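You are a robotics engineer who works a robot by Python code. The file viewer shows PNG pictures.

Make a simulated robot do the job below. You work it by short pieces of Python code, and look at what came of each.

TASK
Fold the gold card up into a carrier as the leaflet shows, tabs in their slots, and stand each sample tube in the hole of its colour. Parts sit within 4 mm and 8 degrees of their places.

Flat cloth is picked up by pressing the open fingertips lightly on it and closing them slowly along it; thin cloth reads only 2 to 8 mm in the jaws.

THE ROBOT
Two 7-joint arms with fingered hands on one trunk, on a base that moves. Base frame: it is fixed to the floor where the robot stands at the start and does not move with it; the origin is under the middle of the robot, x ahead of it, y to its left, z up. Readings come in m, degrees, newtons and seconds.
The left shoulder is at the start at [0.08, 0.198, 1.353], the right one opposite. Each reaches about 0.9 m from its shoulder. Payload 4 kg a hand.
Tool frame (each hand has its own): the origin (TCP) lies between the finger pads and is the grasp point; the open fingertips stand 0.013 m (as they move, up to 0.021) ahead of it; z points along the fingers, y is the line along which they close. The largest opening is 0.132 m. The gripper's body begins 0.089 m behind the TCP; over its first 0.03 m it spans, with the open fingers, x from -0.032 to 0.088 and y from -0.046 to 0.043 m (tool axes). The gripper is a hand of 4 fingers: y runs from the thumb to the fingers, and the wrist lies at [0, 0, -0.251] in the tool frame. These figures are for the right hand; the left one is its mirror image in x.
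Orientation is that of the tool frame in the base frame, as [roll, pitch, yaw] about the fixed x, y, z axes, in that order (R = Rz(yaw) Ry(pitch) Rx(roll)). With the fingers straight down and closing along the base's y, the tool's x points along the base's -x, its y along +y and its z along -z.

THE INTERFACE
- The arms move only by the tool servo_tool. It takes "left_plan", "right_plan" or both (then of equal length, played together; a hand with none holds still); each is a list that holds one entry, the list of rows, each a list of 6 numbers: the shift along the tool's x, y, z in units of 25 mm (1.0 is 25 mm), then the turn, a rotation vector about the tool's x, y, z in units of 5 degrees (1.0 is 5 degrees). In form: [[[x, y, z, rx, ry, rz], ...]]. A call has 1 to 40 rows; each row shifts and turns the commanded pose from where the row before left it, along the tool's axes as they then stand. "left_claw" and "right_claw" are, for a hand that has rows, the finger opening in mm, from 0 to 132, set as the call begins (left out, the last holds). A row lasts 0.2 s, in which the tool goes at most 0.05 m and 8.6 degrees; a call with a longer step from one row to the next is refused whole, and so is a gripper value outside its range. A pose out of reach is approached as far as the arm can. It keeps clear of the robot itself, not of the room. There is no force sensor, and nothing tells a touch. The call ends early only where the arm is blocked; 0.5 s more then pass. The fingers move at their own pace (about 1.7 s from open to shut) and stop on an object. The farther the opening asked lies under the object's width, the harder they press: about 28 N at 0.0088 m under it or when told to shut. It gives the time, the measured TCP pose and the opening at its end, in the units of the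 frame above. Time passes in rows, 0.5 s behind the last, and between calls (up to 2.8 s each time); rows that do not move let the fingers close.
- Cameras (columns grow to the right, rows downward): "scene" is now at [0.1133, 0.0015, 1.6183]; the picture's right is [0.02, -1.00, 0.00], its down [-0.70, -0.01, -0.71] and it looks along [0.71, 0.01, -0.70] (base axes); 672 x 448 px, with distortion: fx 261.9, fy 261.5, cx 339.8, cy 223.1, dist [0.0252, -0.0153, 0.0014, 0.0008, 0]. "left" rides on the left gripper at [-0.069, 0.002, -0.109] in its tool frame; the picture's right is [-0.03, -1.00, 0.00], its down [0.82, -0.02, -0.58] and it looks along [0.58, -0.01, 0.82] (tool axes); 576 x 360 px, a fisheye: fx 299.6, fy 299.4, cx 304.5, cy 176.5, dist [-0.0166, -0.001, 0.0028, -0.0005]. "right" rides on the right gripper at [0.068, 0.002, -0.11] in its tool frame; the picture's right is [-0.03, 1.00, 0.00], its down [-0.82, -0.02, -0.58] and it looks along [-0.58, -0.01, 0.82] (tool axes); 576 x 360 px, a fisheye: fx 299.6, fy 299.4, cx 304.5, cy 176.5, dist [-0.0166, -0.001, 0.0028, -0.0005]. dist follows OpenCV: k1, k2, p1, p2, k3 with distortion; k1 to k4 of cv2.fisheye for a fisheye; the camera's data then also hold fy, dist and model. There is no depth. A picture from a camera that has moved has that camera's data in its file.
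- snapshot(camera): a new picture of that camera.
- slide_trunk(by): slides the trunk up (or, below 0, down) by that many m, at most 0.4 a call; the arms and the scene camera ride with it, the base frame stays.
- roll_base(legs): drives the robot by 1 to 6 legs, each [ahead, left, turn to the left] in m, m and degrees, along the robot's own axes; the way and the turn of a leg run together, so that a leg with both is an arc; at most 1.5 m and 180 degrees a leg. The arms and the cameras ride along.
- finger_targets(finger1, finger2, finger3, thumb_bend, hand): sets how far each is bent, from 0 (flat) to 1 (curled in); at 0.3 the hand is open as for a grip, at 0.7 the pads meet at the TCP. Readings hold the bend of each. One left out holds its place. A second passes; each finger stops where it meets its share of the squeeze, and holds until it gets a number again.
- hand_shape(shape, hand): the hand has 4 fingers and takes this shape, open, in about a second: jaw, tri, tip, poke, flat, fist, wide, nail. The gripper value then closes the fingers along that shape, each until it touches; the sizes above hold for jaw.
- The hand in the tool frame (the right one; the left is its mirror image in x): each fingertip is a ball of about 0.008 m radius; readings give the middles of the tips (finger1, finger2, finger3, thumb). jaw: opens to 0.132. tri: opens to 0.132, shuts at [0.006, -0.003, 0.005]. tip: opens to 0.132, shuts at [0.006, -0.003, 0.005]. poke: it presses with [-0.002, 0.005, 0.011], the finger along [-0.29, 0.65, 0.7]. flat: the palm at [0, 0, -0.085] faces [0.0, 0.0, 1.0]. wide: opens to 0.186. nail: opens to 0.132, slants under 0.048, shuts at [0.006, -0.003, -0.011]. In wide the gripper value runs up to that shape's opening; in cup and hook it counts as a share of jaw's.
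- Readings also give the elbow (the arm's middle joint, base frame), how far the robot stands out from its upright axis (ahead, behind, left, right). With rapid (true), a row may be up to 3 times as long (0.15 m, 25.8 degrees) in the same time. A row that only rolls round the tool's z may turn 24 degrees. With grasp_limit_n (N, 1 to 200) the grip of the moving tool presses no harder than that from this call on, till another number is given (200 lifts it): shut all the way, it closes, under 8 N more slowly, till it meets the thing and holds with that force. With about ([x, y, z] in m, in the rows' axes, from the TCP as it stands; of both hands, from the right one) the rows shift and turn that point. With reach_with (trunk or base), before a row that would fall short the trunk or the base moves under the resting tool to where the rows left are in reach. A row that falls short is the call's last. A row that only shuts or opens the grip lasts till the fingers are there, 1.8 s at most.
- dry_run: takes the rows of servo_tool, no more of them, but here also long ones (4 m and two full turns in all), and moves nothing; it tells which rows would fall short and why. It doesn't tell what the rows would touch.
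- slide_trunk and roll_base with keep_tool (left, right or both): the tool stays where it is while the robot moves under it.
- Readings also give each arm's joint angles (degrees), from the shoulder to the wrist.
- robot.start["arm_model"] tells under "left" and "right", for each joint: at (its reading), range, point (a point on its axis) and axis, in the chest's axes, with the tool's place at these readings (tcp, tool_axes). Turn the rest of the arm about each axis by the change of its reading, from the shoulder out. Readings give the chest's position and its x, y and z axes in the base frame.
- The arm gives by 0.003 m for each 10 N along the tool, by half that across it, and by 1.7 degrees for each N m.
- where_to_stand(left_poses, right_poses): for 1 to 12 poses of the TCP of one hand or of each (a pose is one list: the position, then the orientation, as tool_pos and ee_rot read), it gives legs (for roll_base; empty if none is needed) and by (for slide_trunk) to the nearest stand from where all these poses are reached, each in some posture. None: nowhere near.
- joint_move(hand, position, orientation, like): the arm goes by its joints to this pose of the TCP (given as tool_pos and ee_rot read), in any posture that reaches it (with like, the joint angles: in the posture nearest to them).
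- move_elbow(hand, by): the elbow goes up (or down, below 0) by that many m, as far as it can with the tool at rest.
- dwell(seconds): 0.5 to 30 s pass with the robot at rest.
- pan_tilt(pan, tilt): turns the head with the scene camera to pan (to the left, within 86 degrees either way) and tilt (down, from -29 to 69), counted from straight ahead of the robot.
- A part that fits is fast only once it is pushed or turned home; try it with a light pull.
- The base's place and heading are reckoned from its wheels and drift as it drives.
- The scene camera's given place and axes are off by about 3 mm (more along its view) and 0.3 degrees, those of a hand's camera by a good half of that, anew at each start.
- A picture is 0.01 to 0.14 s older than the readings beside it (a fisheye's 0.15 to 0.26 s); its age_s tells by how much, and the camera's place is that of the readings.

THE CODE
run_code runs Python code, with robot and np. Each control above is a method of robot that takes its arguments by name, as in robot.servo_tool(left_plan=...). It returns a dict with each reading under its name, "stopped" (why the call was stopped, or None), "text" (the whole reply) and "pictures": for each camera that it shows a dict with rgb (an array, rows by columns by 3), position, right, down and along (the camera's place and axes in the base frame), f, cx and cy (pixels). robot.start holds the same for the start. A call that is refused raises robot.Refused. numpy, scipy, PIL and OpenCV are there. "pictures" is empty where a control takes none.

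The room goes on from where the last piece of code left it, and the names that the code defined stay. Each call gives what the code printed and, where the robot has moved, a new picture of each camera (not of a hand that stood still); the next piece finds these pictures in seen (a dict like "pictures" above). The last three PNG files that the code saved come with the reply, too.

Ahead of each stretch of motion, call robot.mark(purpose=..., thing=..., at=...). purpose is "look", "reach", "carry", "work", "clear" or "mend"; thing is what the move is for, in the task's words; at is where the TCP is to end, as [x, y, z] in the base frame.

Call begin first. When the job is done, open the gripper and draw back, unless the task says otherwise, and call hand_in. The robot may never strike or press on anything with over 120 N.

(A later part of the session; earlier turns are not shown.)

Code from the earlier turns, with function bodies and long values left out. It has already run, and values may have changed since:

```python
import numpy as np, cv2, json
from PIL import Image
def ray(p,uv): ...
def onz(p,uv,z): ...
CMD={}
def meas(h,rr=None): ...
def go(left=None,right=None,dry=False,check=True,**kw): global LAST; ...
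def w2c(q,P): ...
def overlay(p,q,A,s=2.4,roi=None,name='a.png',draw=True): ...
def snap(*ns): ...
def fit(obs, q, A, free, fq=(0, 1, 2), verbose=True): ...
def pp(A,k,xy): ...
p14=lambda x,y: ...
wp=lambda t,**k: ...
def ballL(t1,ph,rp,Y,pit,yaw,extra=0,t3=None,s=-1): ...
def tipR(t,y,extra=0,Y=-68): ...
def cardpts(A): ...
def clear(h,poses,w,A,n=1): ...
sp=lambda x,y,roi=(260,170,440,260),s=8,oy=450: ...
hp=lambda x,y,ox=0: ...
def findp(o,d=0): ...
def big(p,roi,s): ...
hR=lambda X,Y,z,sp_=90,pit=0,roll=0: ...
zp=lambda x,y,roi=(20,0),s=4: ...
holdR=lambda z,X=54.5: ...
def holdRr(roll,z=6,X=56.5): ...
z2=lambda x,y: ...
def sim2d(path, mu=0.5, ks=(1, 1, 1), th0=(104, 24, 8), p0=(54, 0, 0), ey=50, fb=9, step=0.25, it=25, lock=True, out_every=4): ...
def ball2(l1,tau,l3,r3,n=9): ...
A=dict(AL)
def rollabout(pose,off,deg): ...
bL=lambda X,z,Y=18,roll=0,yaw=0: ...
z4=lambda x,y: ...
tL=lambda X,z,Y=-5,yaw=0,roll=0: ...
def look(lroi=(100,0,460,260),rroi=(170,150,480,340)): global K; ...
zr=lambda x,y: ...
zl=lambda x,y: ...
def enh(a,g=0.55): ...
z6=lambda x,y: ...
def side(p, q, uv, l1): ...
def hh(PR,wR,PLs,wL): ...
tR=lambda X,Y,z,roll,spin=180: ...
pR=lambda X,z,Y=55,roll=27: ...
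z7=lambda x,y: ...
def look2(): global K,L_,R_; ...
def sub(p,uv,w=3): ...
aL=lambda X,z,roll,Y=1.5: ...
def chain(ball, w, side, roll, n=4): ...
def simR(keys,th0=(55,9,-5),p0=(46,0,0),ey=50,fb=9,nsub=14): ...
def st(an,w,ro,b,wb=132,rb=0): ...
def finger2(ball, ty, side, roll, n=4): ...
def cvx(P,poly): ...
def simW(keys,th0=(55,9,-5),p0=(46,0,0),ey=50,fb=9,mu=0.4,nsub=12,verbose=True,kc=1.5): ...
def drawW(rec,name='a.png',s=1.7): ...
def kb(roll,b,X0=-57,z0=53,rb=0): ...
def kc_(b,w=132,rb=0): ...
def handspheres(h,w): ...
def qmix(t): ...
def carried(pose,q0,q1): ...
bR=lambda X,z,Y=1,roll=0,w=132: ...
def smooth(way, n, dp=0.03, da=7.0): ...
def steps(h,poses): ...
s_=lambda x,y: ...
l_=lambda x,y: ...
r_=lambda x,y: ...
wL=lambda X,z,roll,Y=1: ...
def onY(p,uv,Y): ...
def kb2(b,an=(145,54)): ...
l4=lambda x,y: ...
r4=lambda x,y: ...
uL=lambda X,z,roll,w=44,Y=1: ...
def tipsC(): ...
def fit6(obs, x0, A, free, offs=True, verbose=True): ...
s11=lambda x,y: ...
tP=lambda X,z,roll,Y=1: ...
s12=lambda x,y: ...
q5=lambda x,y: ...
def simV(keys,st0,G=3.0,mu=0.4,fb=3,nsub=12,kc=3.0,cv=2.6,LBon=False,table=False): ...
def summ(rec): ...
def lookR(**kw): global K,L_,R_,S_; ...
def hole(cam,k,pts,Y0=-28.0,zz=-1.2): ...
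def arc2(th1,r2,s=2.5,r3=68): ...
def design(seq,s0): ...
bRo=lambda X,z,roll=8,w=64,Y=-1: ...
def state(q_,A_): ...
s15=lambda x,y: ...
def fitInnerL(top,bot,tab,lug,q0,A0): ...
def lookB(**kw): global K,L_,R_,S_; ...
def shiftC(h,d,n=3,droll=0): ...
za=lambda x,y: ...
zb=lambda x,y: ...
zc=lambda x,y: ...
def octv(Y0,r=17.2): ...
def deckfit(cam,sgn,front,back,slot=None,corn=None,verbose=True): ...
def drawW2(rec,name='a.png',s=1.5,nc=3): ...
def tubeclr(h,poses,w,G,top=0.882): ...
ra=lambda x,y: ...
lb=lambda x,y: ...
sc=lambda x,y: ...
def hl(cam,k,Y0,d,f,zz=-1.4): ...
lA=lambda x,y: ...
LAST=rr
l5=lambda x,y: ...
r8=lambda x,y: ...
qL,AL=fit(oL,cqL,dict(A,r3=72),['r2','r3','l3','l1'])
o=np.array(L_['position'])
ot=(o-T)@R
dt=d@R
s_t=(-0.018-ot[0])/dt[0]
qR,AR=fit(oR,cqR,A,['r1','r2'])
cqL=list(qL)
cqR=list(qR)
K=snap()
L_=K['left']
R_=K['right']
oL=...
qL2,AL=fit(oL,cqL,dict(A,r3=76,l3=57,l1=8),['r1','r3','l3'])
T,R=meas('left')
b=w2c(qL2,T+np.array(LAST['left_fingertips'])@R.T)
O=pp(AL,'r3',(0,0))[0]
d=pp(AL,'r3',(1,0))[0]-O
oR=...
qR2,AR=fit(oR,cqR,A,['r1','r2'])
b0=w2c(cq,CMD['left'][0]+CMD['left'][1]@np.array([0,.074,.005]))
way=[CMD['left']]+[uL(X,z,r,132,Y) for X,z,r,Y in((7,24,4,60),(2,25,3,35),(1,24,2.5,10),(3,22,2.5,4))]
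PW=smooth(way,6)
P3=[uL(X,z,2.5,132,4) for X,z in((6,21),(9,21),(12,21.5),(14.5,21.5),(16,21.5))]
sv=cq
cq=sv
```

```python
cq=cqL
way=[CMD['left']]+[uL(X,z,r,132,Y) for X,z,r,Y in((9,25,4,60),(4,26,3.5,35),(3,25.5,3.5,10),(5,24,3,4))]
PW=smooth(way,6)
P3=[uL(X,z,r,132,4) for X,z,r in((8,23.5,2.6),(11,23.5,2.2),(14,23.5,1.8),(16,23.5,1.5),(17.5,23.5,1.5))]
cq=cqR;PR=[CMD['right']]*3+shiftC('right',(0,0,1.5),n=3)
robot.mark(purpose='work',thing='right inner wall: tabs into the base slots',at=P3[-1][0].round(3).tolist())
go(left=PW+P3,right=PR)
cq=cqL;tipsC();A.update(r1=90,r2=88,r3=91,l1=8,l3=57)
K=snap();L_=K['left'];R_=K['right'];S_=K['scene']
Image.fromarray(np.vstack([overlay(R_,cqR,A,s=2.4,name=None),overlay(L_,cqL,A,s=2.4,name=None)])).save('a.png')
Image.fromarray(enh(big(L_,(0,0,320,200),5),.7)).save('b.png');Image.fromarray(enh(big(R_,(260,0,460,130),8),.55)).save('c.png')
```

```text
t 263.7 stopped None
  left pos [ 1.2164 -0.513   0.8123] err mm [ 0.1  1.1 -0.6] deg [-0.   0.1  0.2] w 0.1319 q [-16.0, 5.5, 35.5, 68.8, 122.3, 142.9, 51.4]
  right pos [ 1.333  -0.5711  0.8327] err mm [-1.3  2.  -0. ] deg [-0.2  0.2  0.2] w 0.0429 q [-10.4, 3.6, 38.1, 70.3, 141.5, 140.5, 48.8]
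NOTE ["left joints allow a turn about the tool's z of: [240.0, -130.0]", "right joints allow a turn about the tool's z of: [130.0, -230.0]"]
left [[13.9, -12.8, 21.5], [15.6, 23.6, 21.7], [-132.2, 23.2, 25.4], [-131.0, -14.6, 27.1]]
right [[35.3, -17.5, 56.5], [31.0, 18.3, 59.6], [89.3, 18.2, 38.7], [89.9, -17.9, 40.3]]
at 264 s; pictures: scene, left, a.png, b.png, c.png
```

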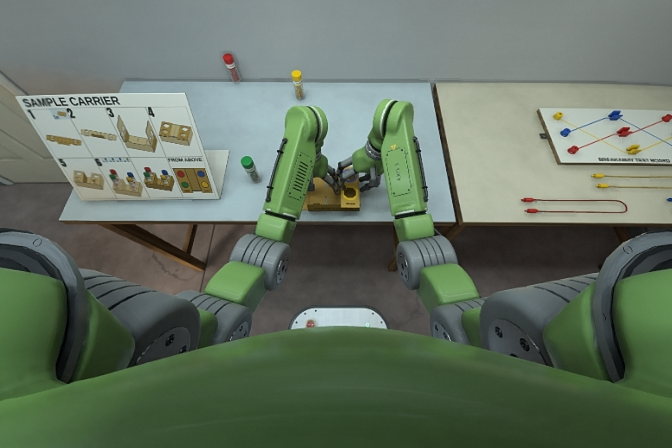

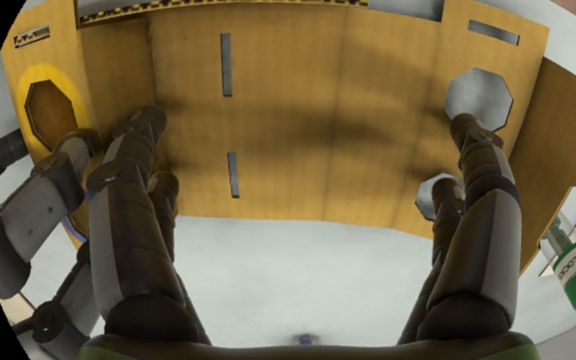

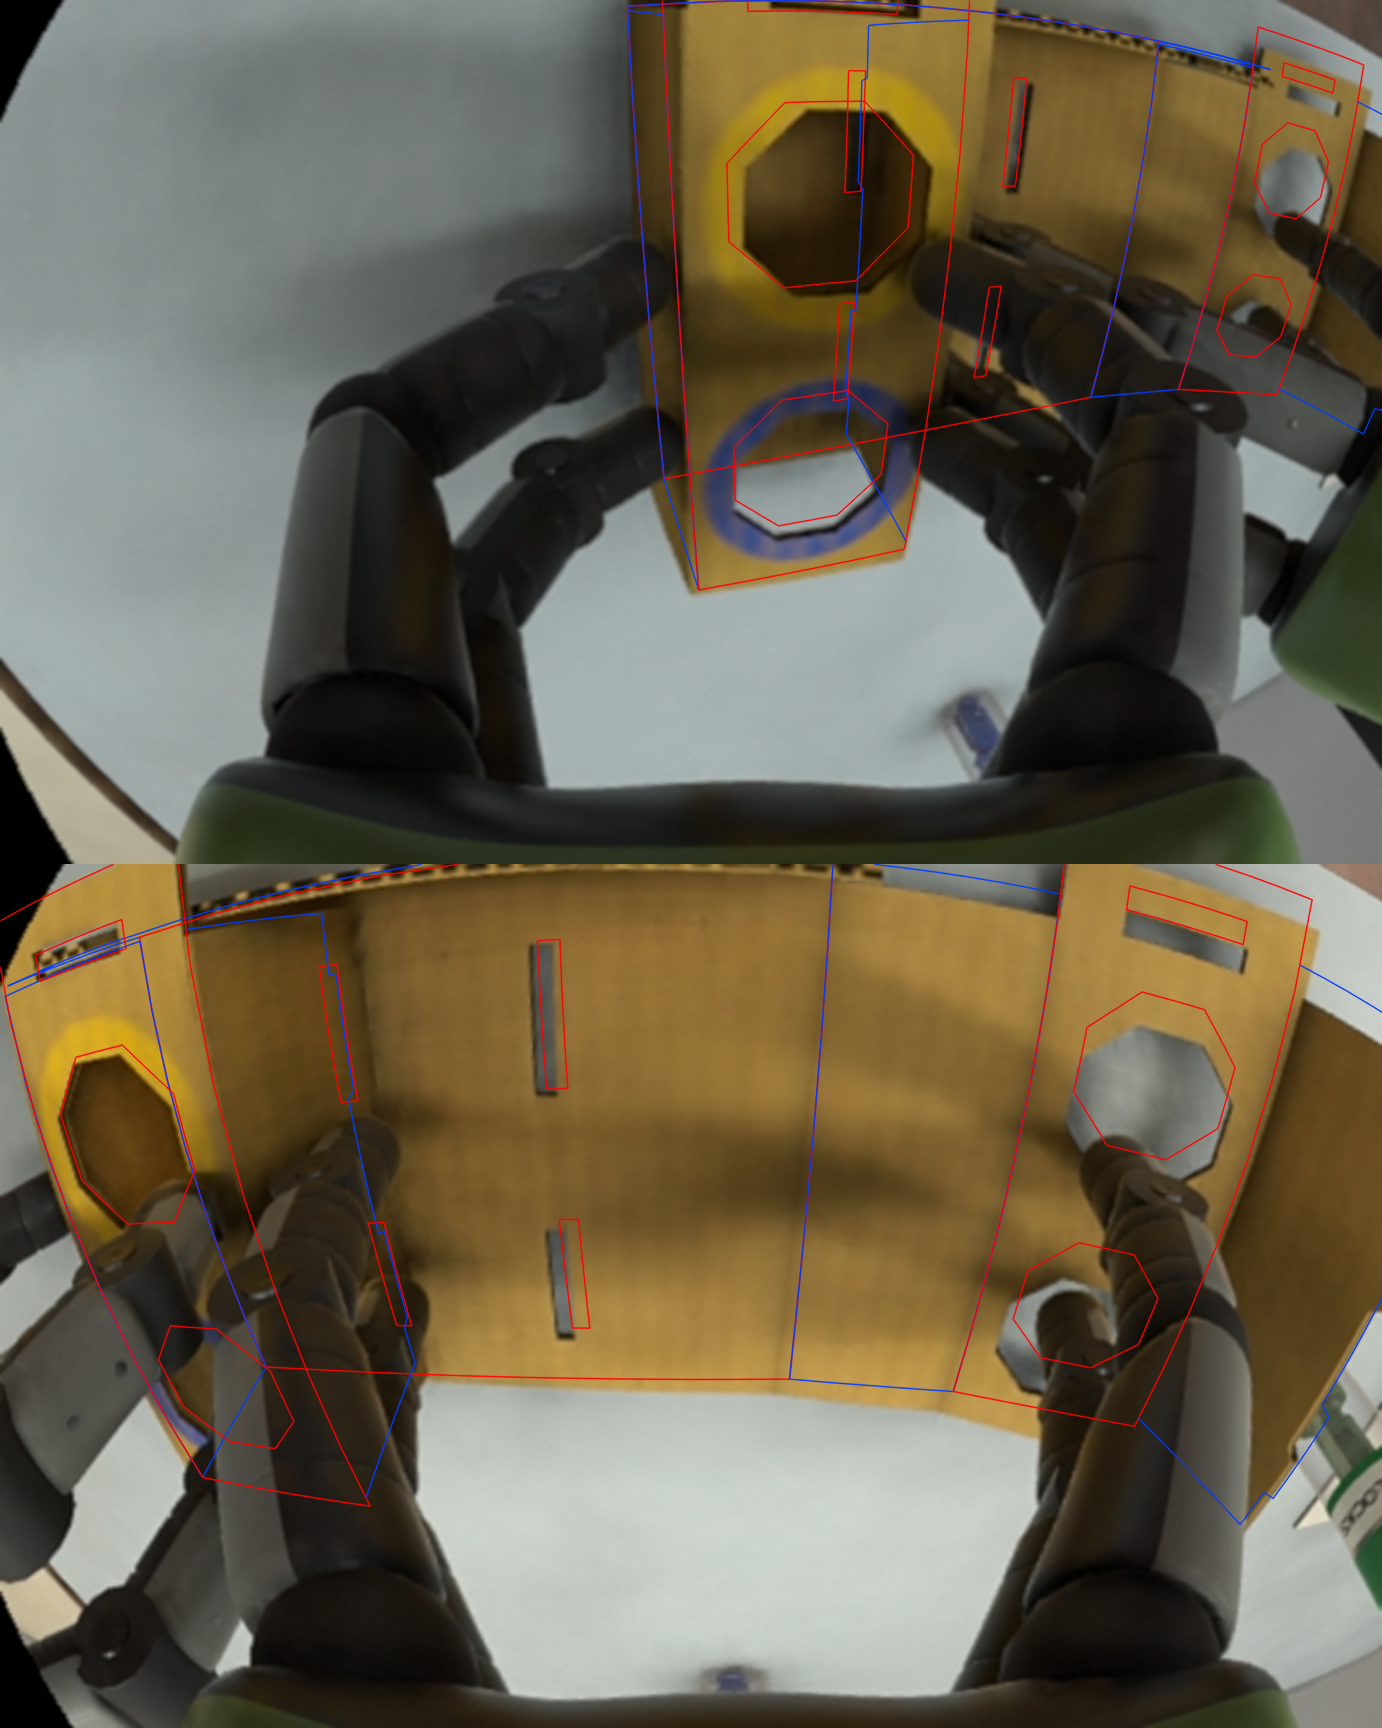

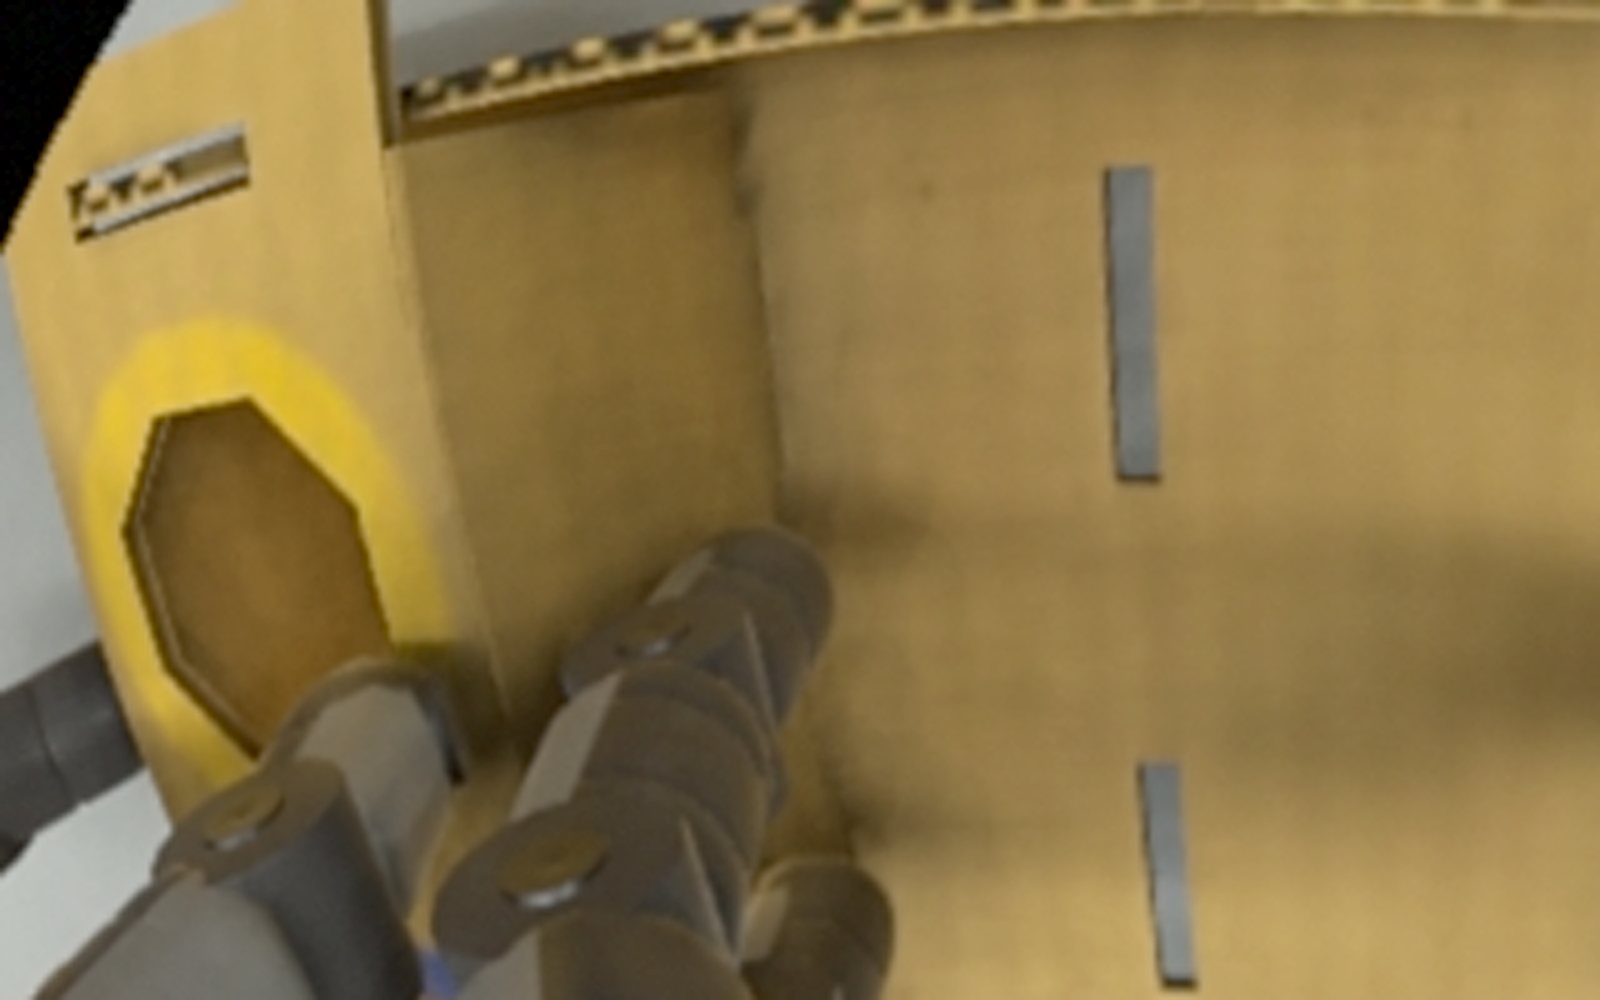

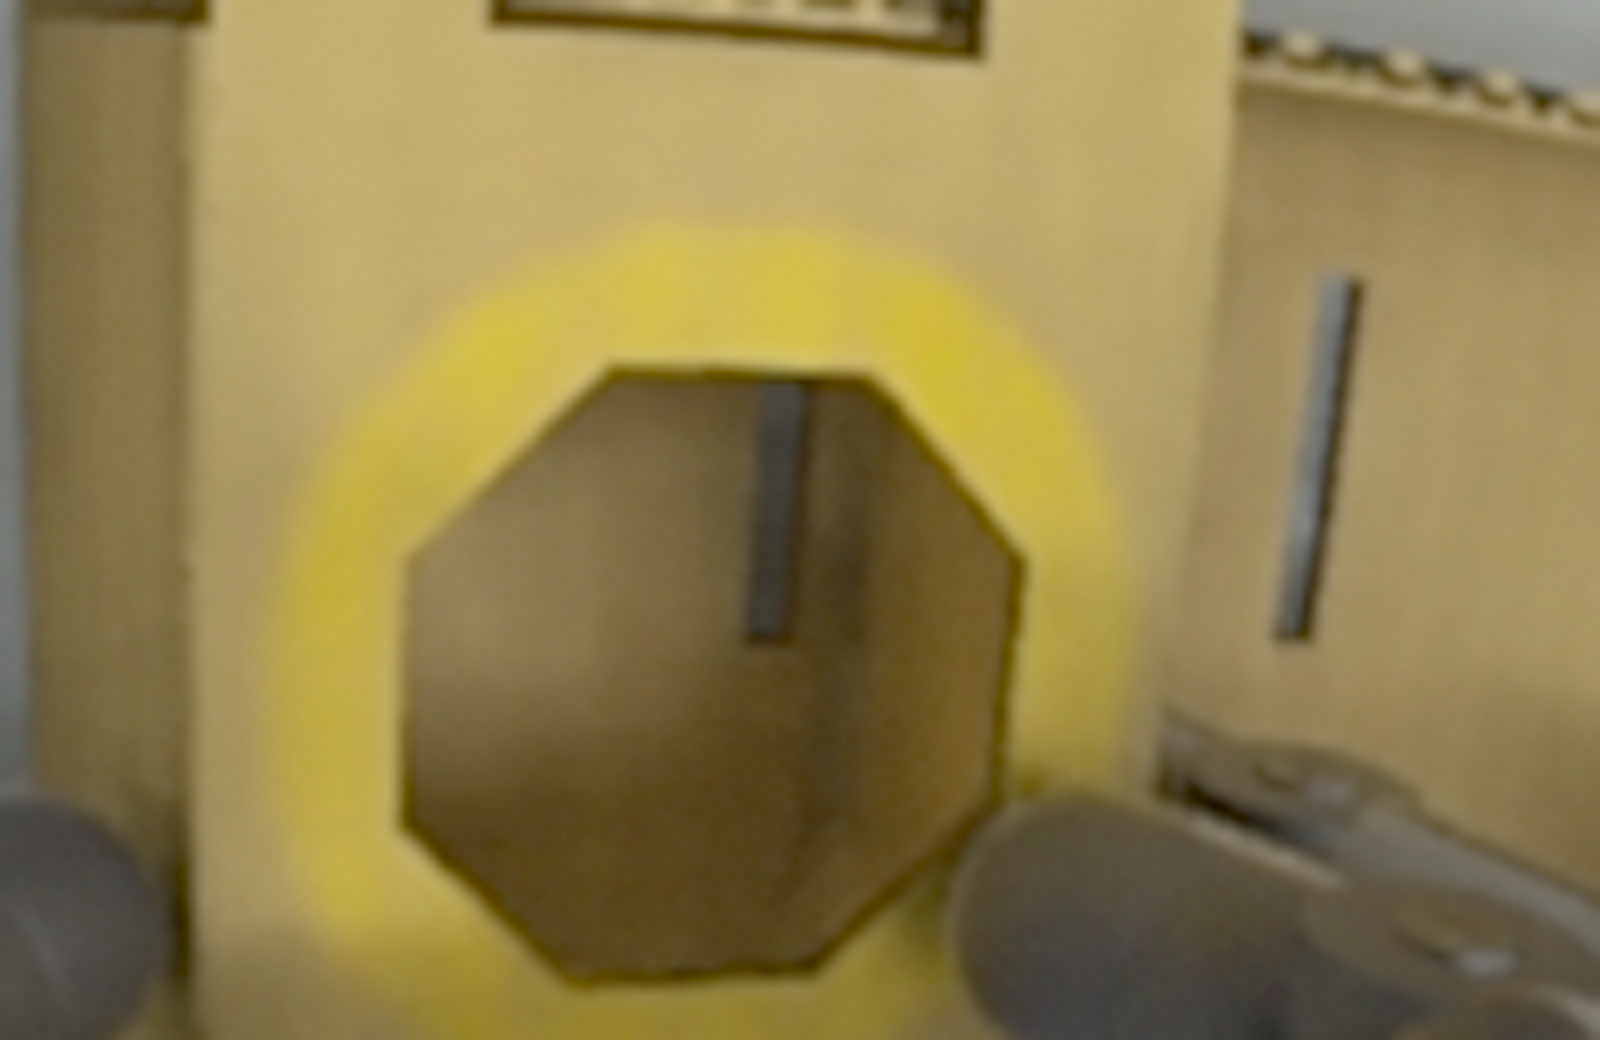

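```python
def fitL(pts,extra=(),free=('r1','r3')):
    n=[(-21.8,-46.5),(-26.2,-46.5),(-26.2,-15.5),(-21.8,-15.5),(-21.8,15.5),(-26.2,15.5),(-26.2,46.5),(-21.8,46.5)]
    o=[(L_,'base',(*xy,1.4),l5(*p)) for xy,p in zip(n,pts) if p]+[(L_,k,xy,l5(*p)) for k,xy,p in extra]
    return fit(o,cqL,A,list(free))
qL2,AL=fitL([(1103,168),(1153,167),(1162,482),(1117,482),(1137,763),(1178,763),(1197,990),(1163,990)],[('r3',(46.5,-43,-1.2),(755,235)),('r3',(46.5,-19,-1.2),(780,470)),('r2',(53.7,-62,-1.4),(385,148))])
print([pp(AL,k,xy)[0,[0,2]].round(1) for k,xy in(('r1',(44.3,0)),('r2',(53.7,0)),('r3',(46.5,0)))])
T,R=meas('left');b=w2c(qL2,T+np.array(LAST['left_fingertips'])@R.T);print(b.round(1),LAST['left_fingertips'])
O=pp(AL,'r3',(0,0))[0];d=pp(AL,'r3',(1,0))[0]-O;print('s,n',(b[:2]-O)@d,(b[:2]-O)@np.cross(d,[0,1,0]))
for p_ in((755,235),(780,470)): print(w2c(qL2,onz(L_,l5(*p_),0.7825+0.0014)).round(1))
```

```text
[0.8442 0.0958 0.7842 0.7825] {'e': 89.0, 'r1': 91.1, 'r2': 88.0, 'r3': 83.6, 'l1': 8.0, 'l2': 11.0, 'l3': 57.0} res [[0.2, 1.7], [-0.4, 1.6], [-0.2, 0.9], [0.1, 0.9], [0.3, -1.1], [0.1, -0.9], [0.3, -1.4], [-0.1, -1.6], [-0.2, 0.3], [0.2, -2.2], [-0.2, -0.2]]
[array([76.2, 44.3]), array([22.5, 45.2]), array([16.5, -0.9])]
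[[  11.9  -13.2   21.5]
 [  12.7   23.1   21.7]
 [-135.1   18.9   25.4]
 [-132.9  -18.8   27.1]] [[-0.018, 0.0708, 0.0064], [0.0183, 0.0726, 0.006], [0.0184, -0.0753, 0.0065], [-0.0194, -0.0742, 0.0048]]
s,n [24.8881 24.5074] [-7.4514 -6.74  ]
[[ 14.1 -43.5   1.4]]
[[ 14.6 -18.6   1.4]]
at 264 s; pictures: none, as the robot has not moved
```

```python
cq=cqL
P3=[uL(X,23.5,1.3,132,4) for X in(19,20.5,21.8)]
robot.mark(purpose='work',thing='right inner wall: tabs into the base slots',at=P3[-1][0].round(3).tolist())
go(left=P3);tipsC()
K=snap();L_=K['left'];R_=K['right'];S_=K['scene']
Image.fromarray(enh(big(L_,(0,0,320,200),5),.7)).save('b.png');Image.fromarray(enh(big(R_,(260,0,460,130),8),.55)).save('c.png')
```

```text
t 264.9 stopped None
  left pos [ 1.2201 -0.5149  0.8112] err mm [-0.1  1.  -1.5] deg [0.2 0.1 0.1] w 0.1321 q [-16.5, 5.7, 35.0, 69.1, 122.8, 142.3, 52.2]
  right pos [ 1.3335 -0.5711  0.8328] err mm [-0.8  2.   0.1] deg [-0.2  0.2  0.2] w 0.0428 q [-10.3, 3.5, 38.1, 70.3, 141.5, 140.5, 48.7]
NOTE ["left joints allow a turn about the tool's z of: [240.0, -130.0]"]
left [[21.5, -13.5, 21.5], [22.6, 23.0, 21.6], [-127.1, 23.0, 24.6], [-126.8, -14.6, 25.8]]
right [[35.8, -17.3, 56.6], [31.5, 18.5, 59.7], [90.5, 18.4, 40.2], [90.4, -17.7, 40.4]]
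at 265 s; pictures: scene, left, b.png, c.png
```

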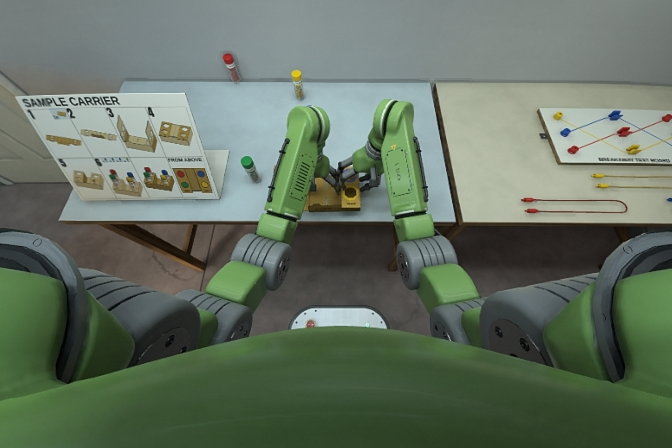

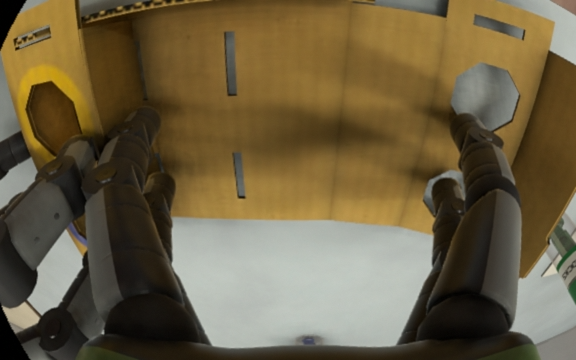

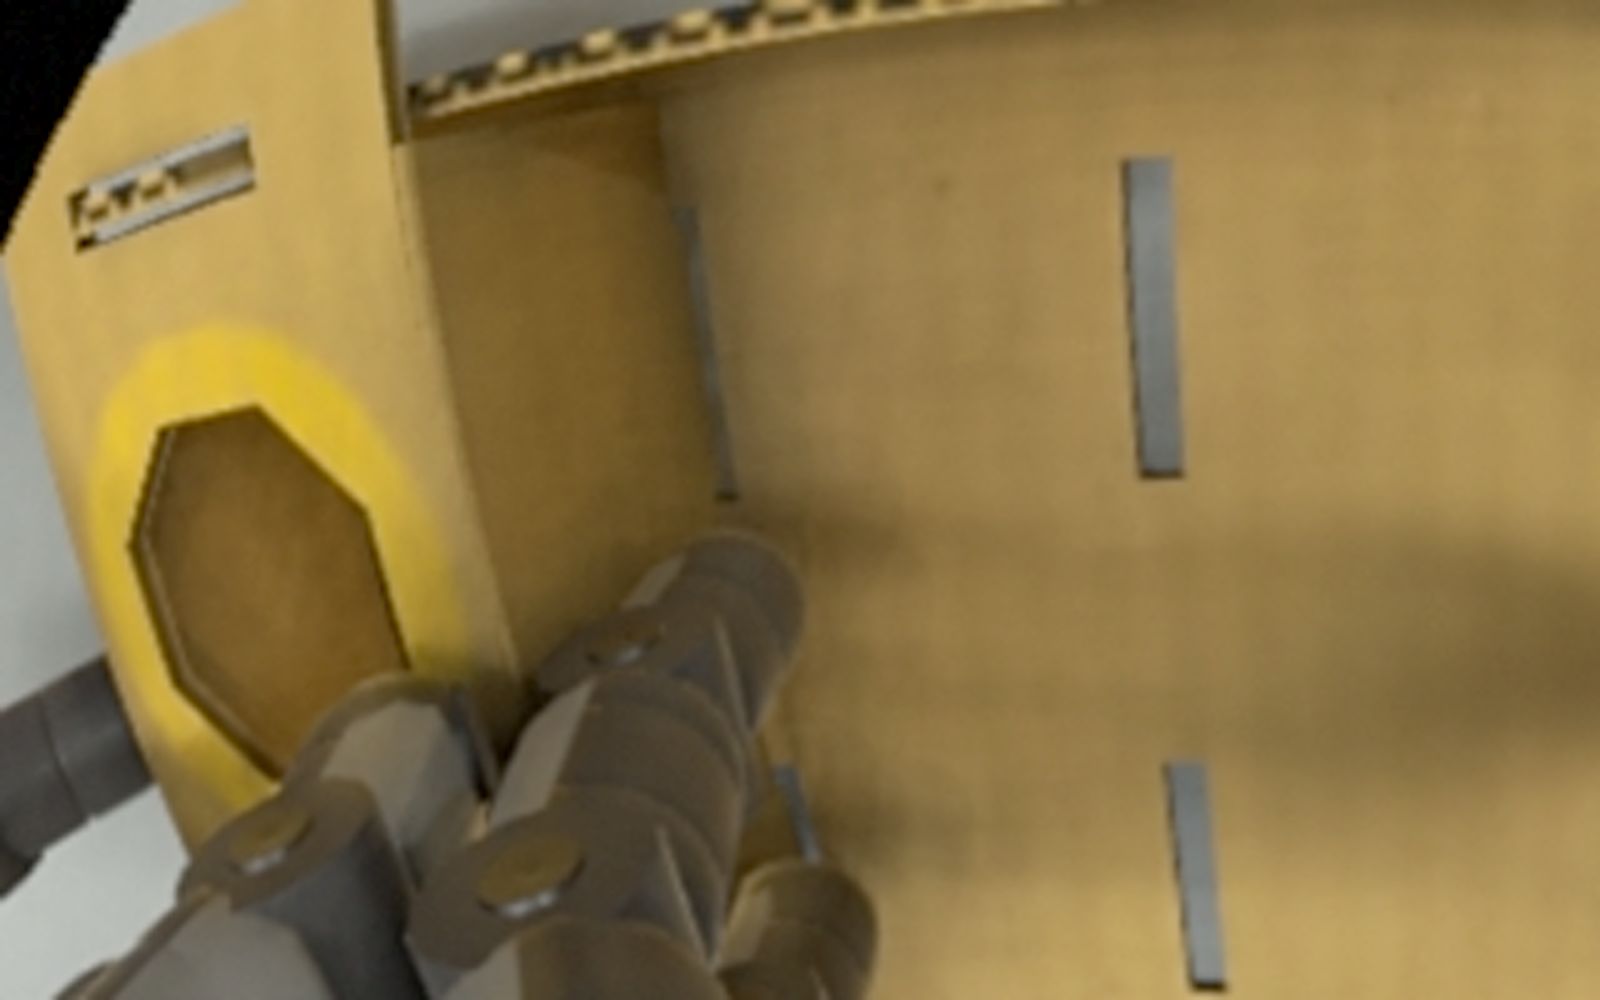

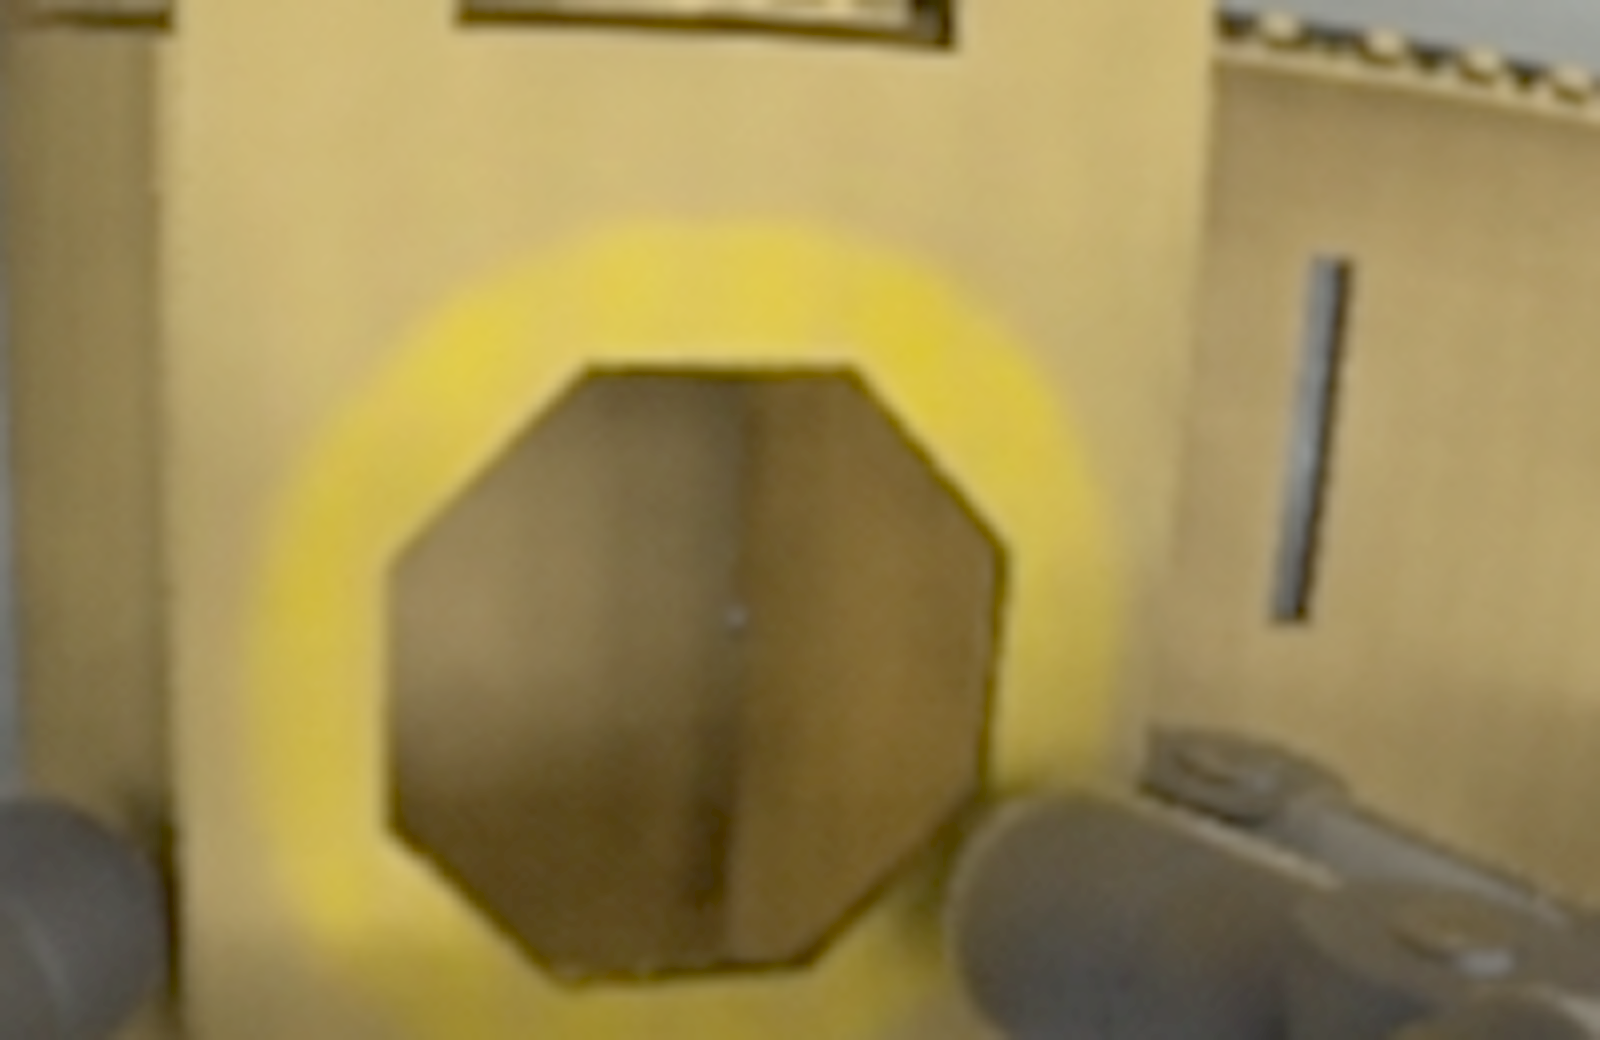

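```python
cq=cqR;PR=shiftC('right',(0,0,-7),n=4)
robot.mark(purpose='work',thing='right deck: press the tabs home',at=PR[-1][0].round(3).tolist())
go(right=PR);tipsC();K0=K
K=snap();L_=K['left'];R_=K['right'];S_=K['scene']
Image.fromarray(np.hstack([enh(big(k['left'],(0,0,180,200),5),.6) for k in(K0,K)])).save('b.png');Image.fromarray(enh(big(R_,(260,0,460,130),8),.55)).save('c.png')
```

```text
t 266.2 stopped None
  left pos [ 1.2202 -0.5153  0.8114] err mm [ 0.   0.6 -1.3] deg [0.4 0.1 0.3] w 0.132 q [-16.5, 5.8, 34.7, 69.2, 123.0, 141.9, 52.7]
  right pos [ 1.3346 -0.5708  0.8305] err mm [0.3 2.3 4.8] deg [0.2 0.7 0.6] w 0.0451 q [-10.0, 4.0, 37.2, 70.1, 142.8, 139.6, 48.9]
NOTE ["right joints allow a turn about the tool's z of: [120.0, -230.0]"]
left [[18.6, -9.7, 21.7], [18.9, 26.8, 21.1], [-130.3, 28.1, 24.9], [-129.8, -9.5, 25.9]]
right [[32.7, -13.4, 56.8], [29.5, 22.7, 57.9], [88.3, 22.3, 37.8], [89.3, -13.5, 37.1]]
at 266 s; pictures: scene, b.png, c.png
```

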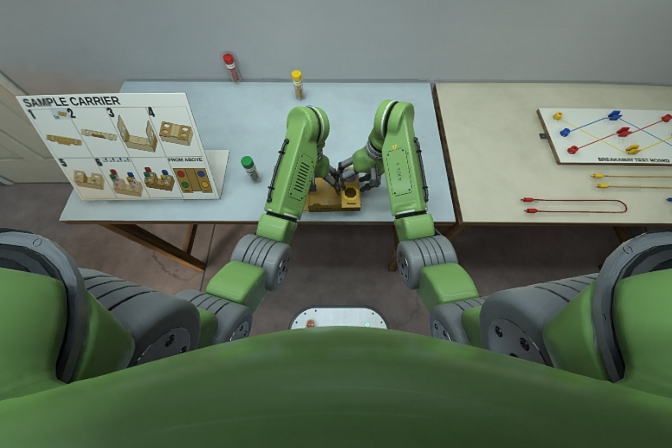

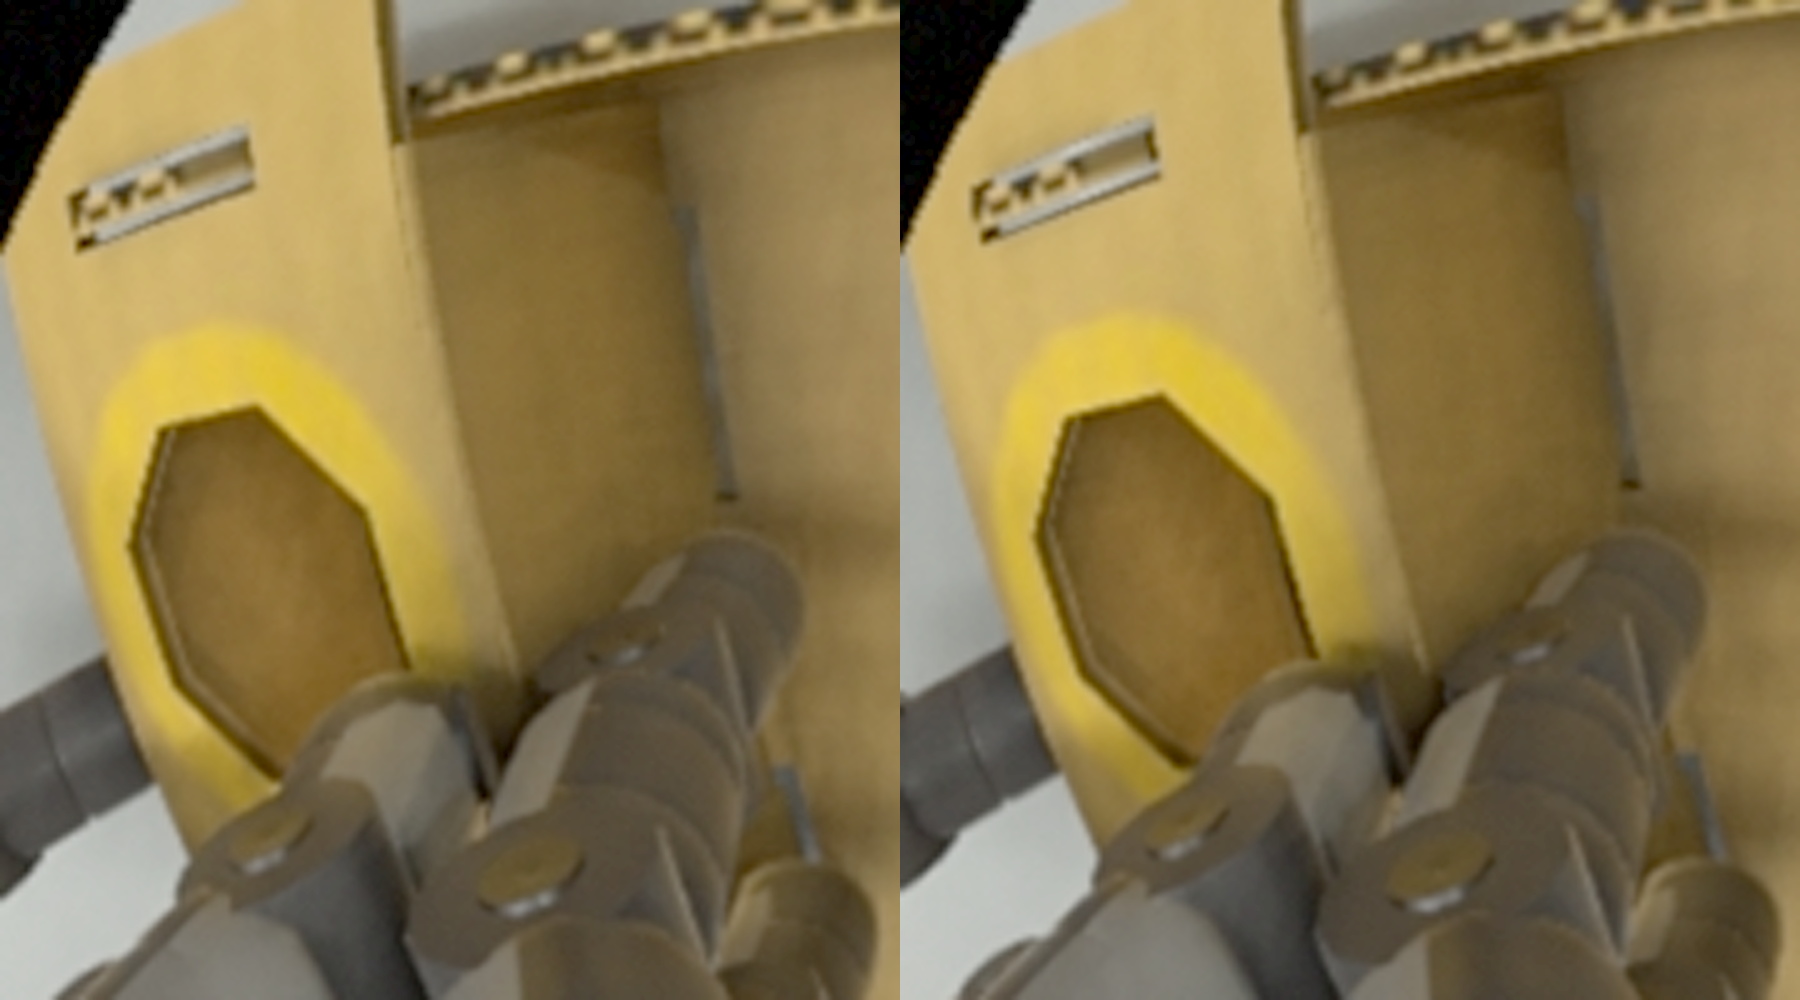

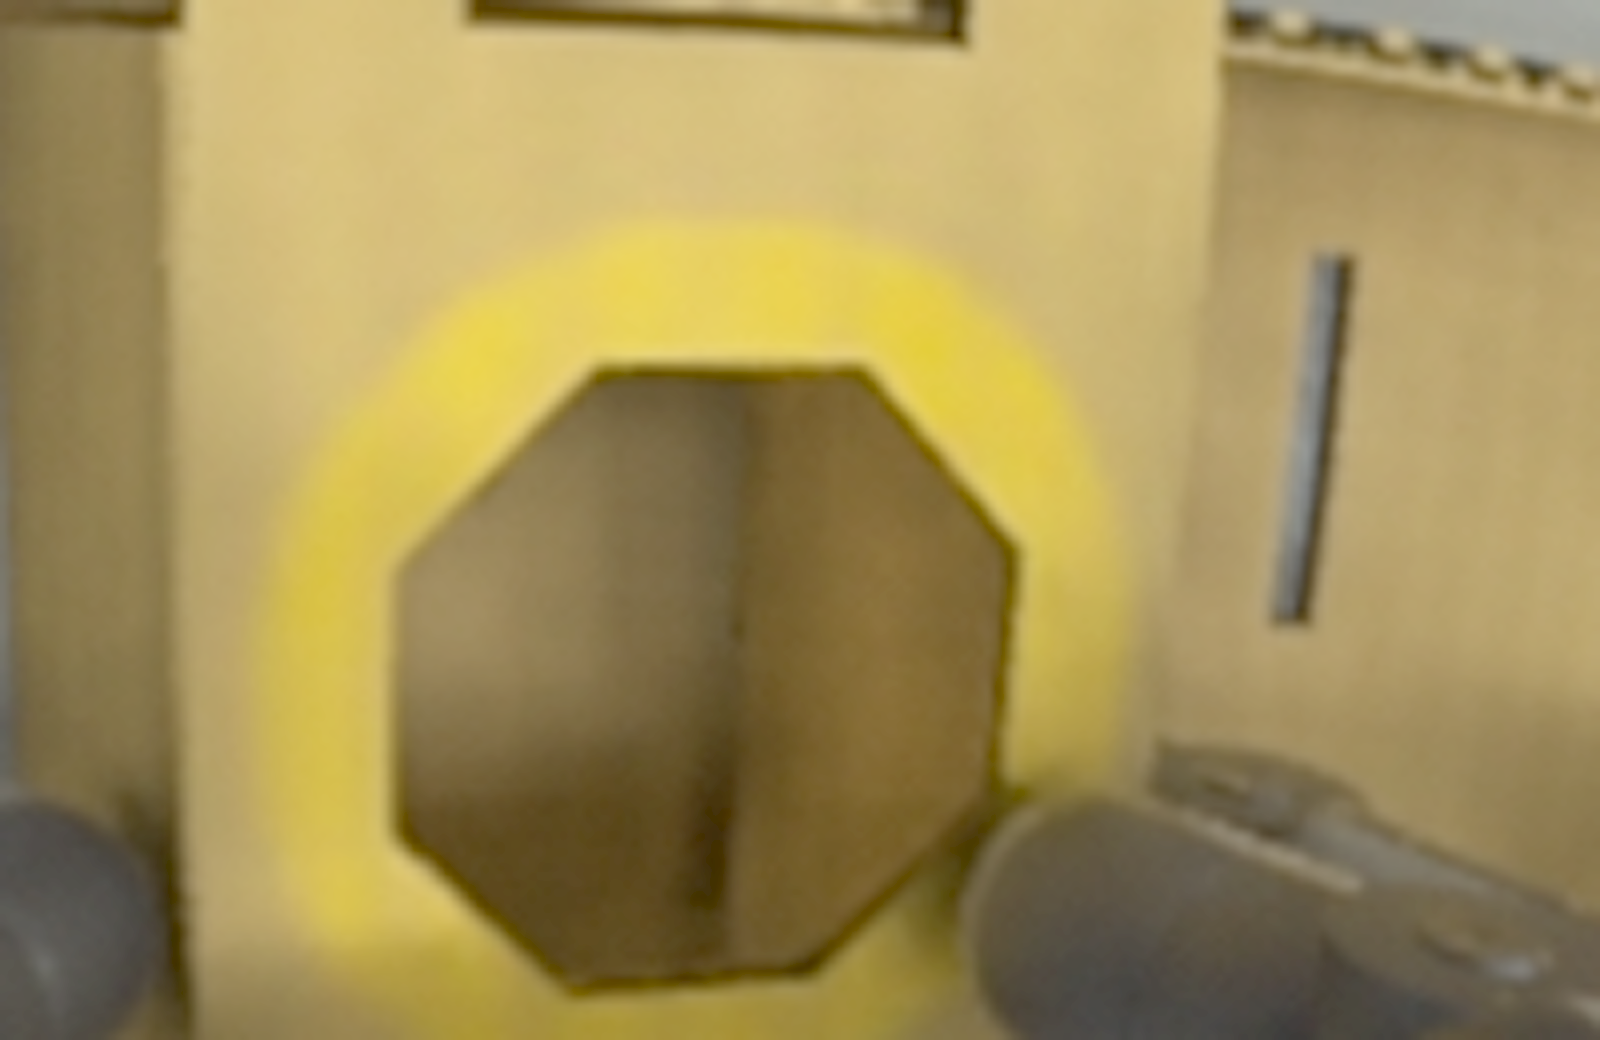

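```python
cq=cqR;PR=shiftC('right',(0,0,7.5),n=2)
cq=cqL;PL=[CMD['left']]*2+shiftC('left',(-0.8,0,0),n=2)
robot.mark(purpose='work',thing='right inner wall: tabs into the base slots',at=PL[-1][0].round(3).tolist())
go(left=PL,right=PR);tipsC();K0=K
def pair5(name='b.png'):
    global K,K0,L_,R_,S_
    K0=K;K=snap();L_=K['left'];R_=K['right'];S_=K['scene']
    Image.fromarray(np.vstack([np.hstack([enh(big(k['left'],(110,25,175,110),11),.6) for k in(K0,K)]),np.hstack([enh(big(k['right'],(320,40,385,90),11),.5) for k in(K0,K)])])).save(name)
pair5()
```

```text
t 267.5 stopped None
  left pos [ 1.2181 -0.5134  0.8123] err mm [-1.4  2.2 -0.4] deg [ 0.2 -0.1  0.1] w 0.132 q [-16.2, 5.5, 35.1, 69.4, 122.9, 142.3, 52.0]
  right pos [ 1.3347 -0.5715  0.8345] err mm [0.4 1.6 1.3] deg [-0.1  0.2  0.4] w 0.0426 q [-10.3, 3.7, 38.1, 70.2, 141.5, 140.8, 48.5]
NOTE ["left joints allow a turn about the tool's z of: [240.0, -130.0]", "right joints allow a turn about the tool's z of: [130.0, -230.0]"]
left [[19.4, -11.7, 23.4], [19.7, 23.2, 23.3], [-130.1, 23.5, 25.5], [-129.3, -14.1, 26.6]]
right [[34.9, -18.6, 58.9], [32.7, 18.4, 61.5], [90.6, 19.1, 42.5], [89.5, -17.6, 43.1]]
at 267 s; pictures: scene, right, b.png
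```

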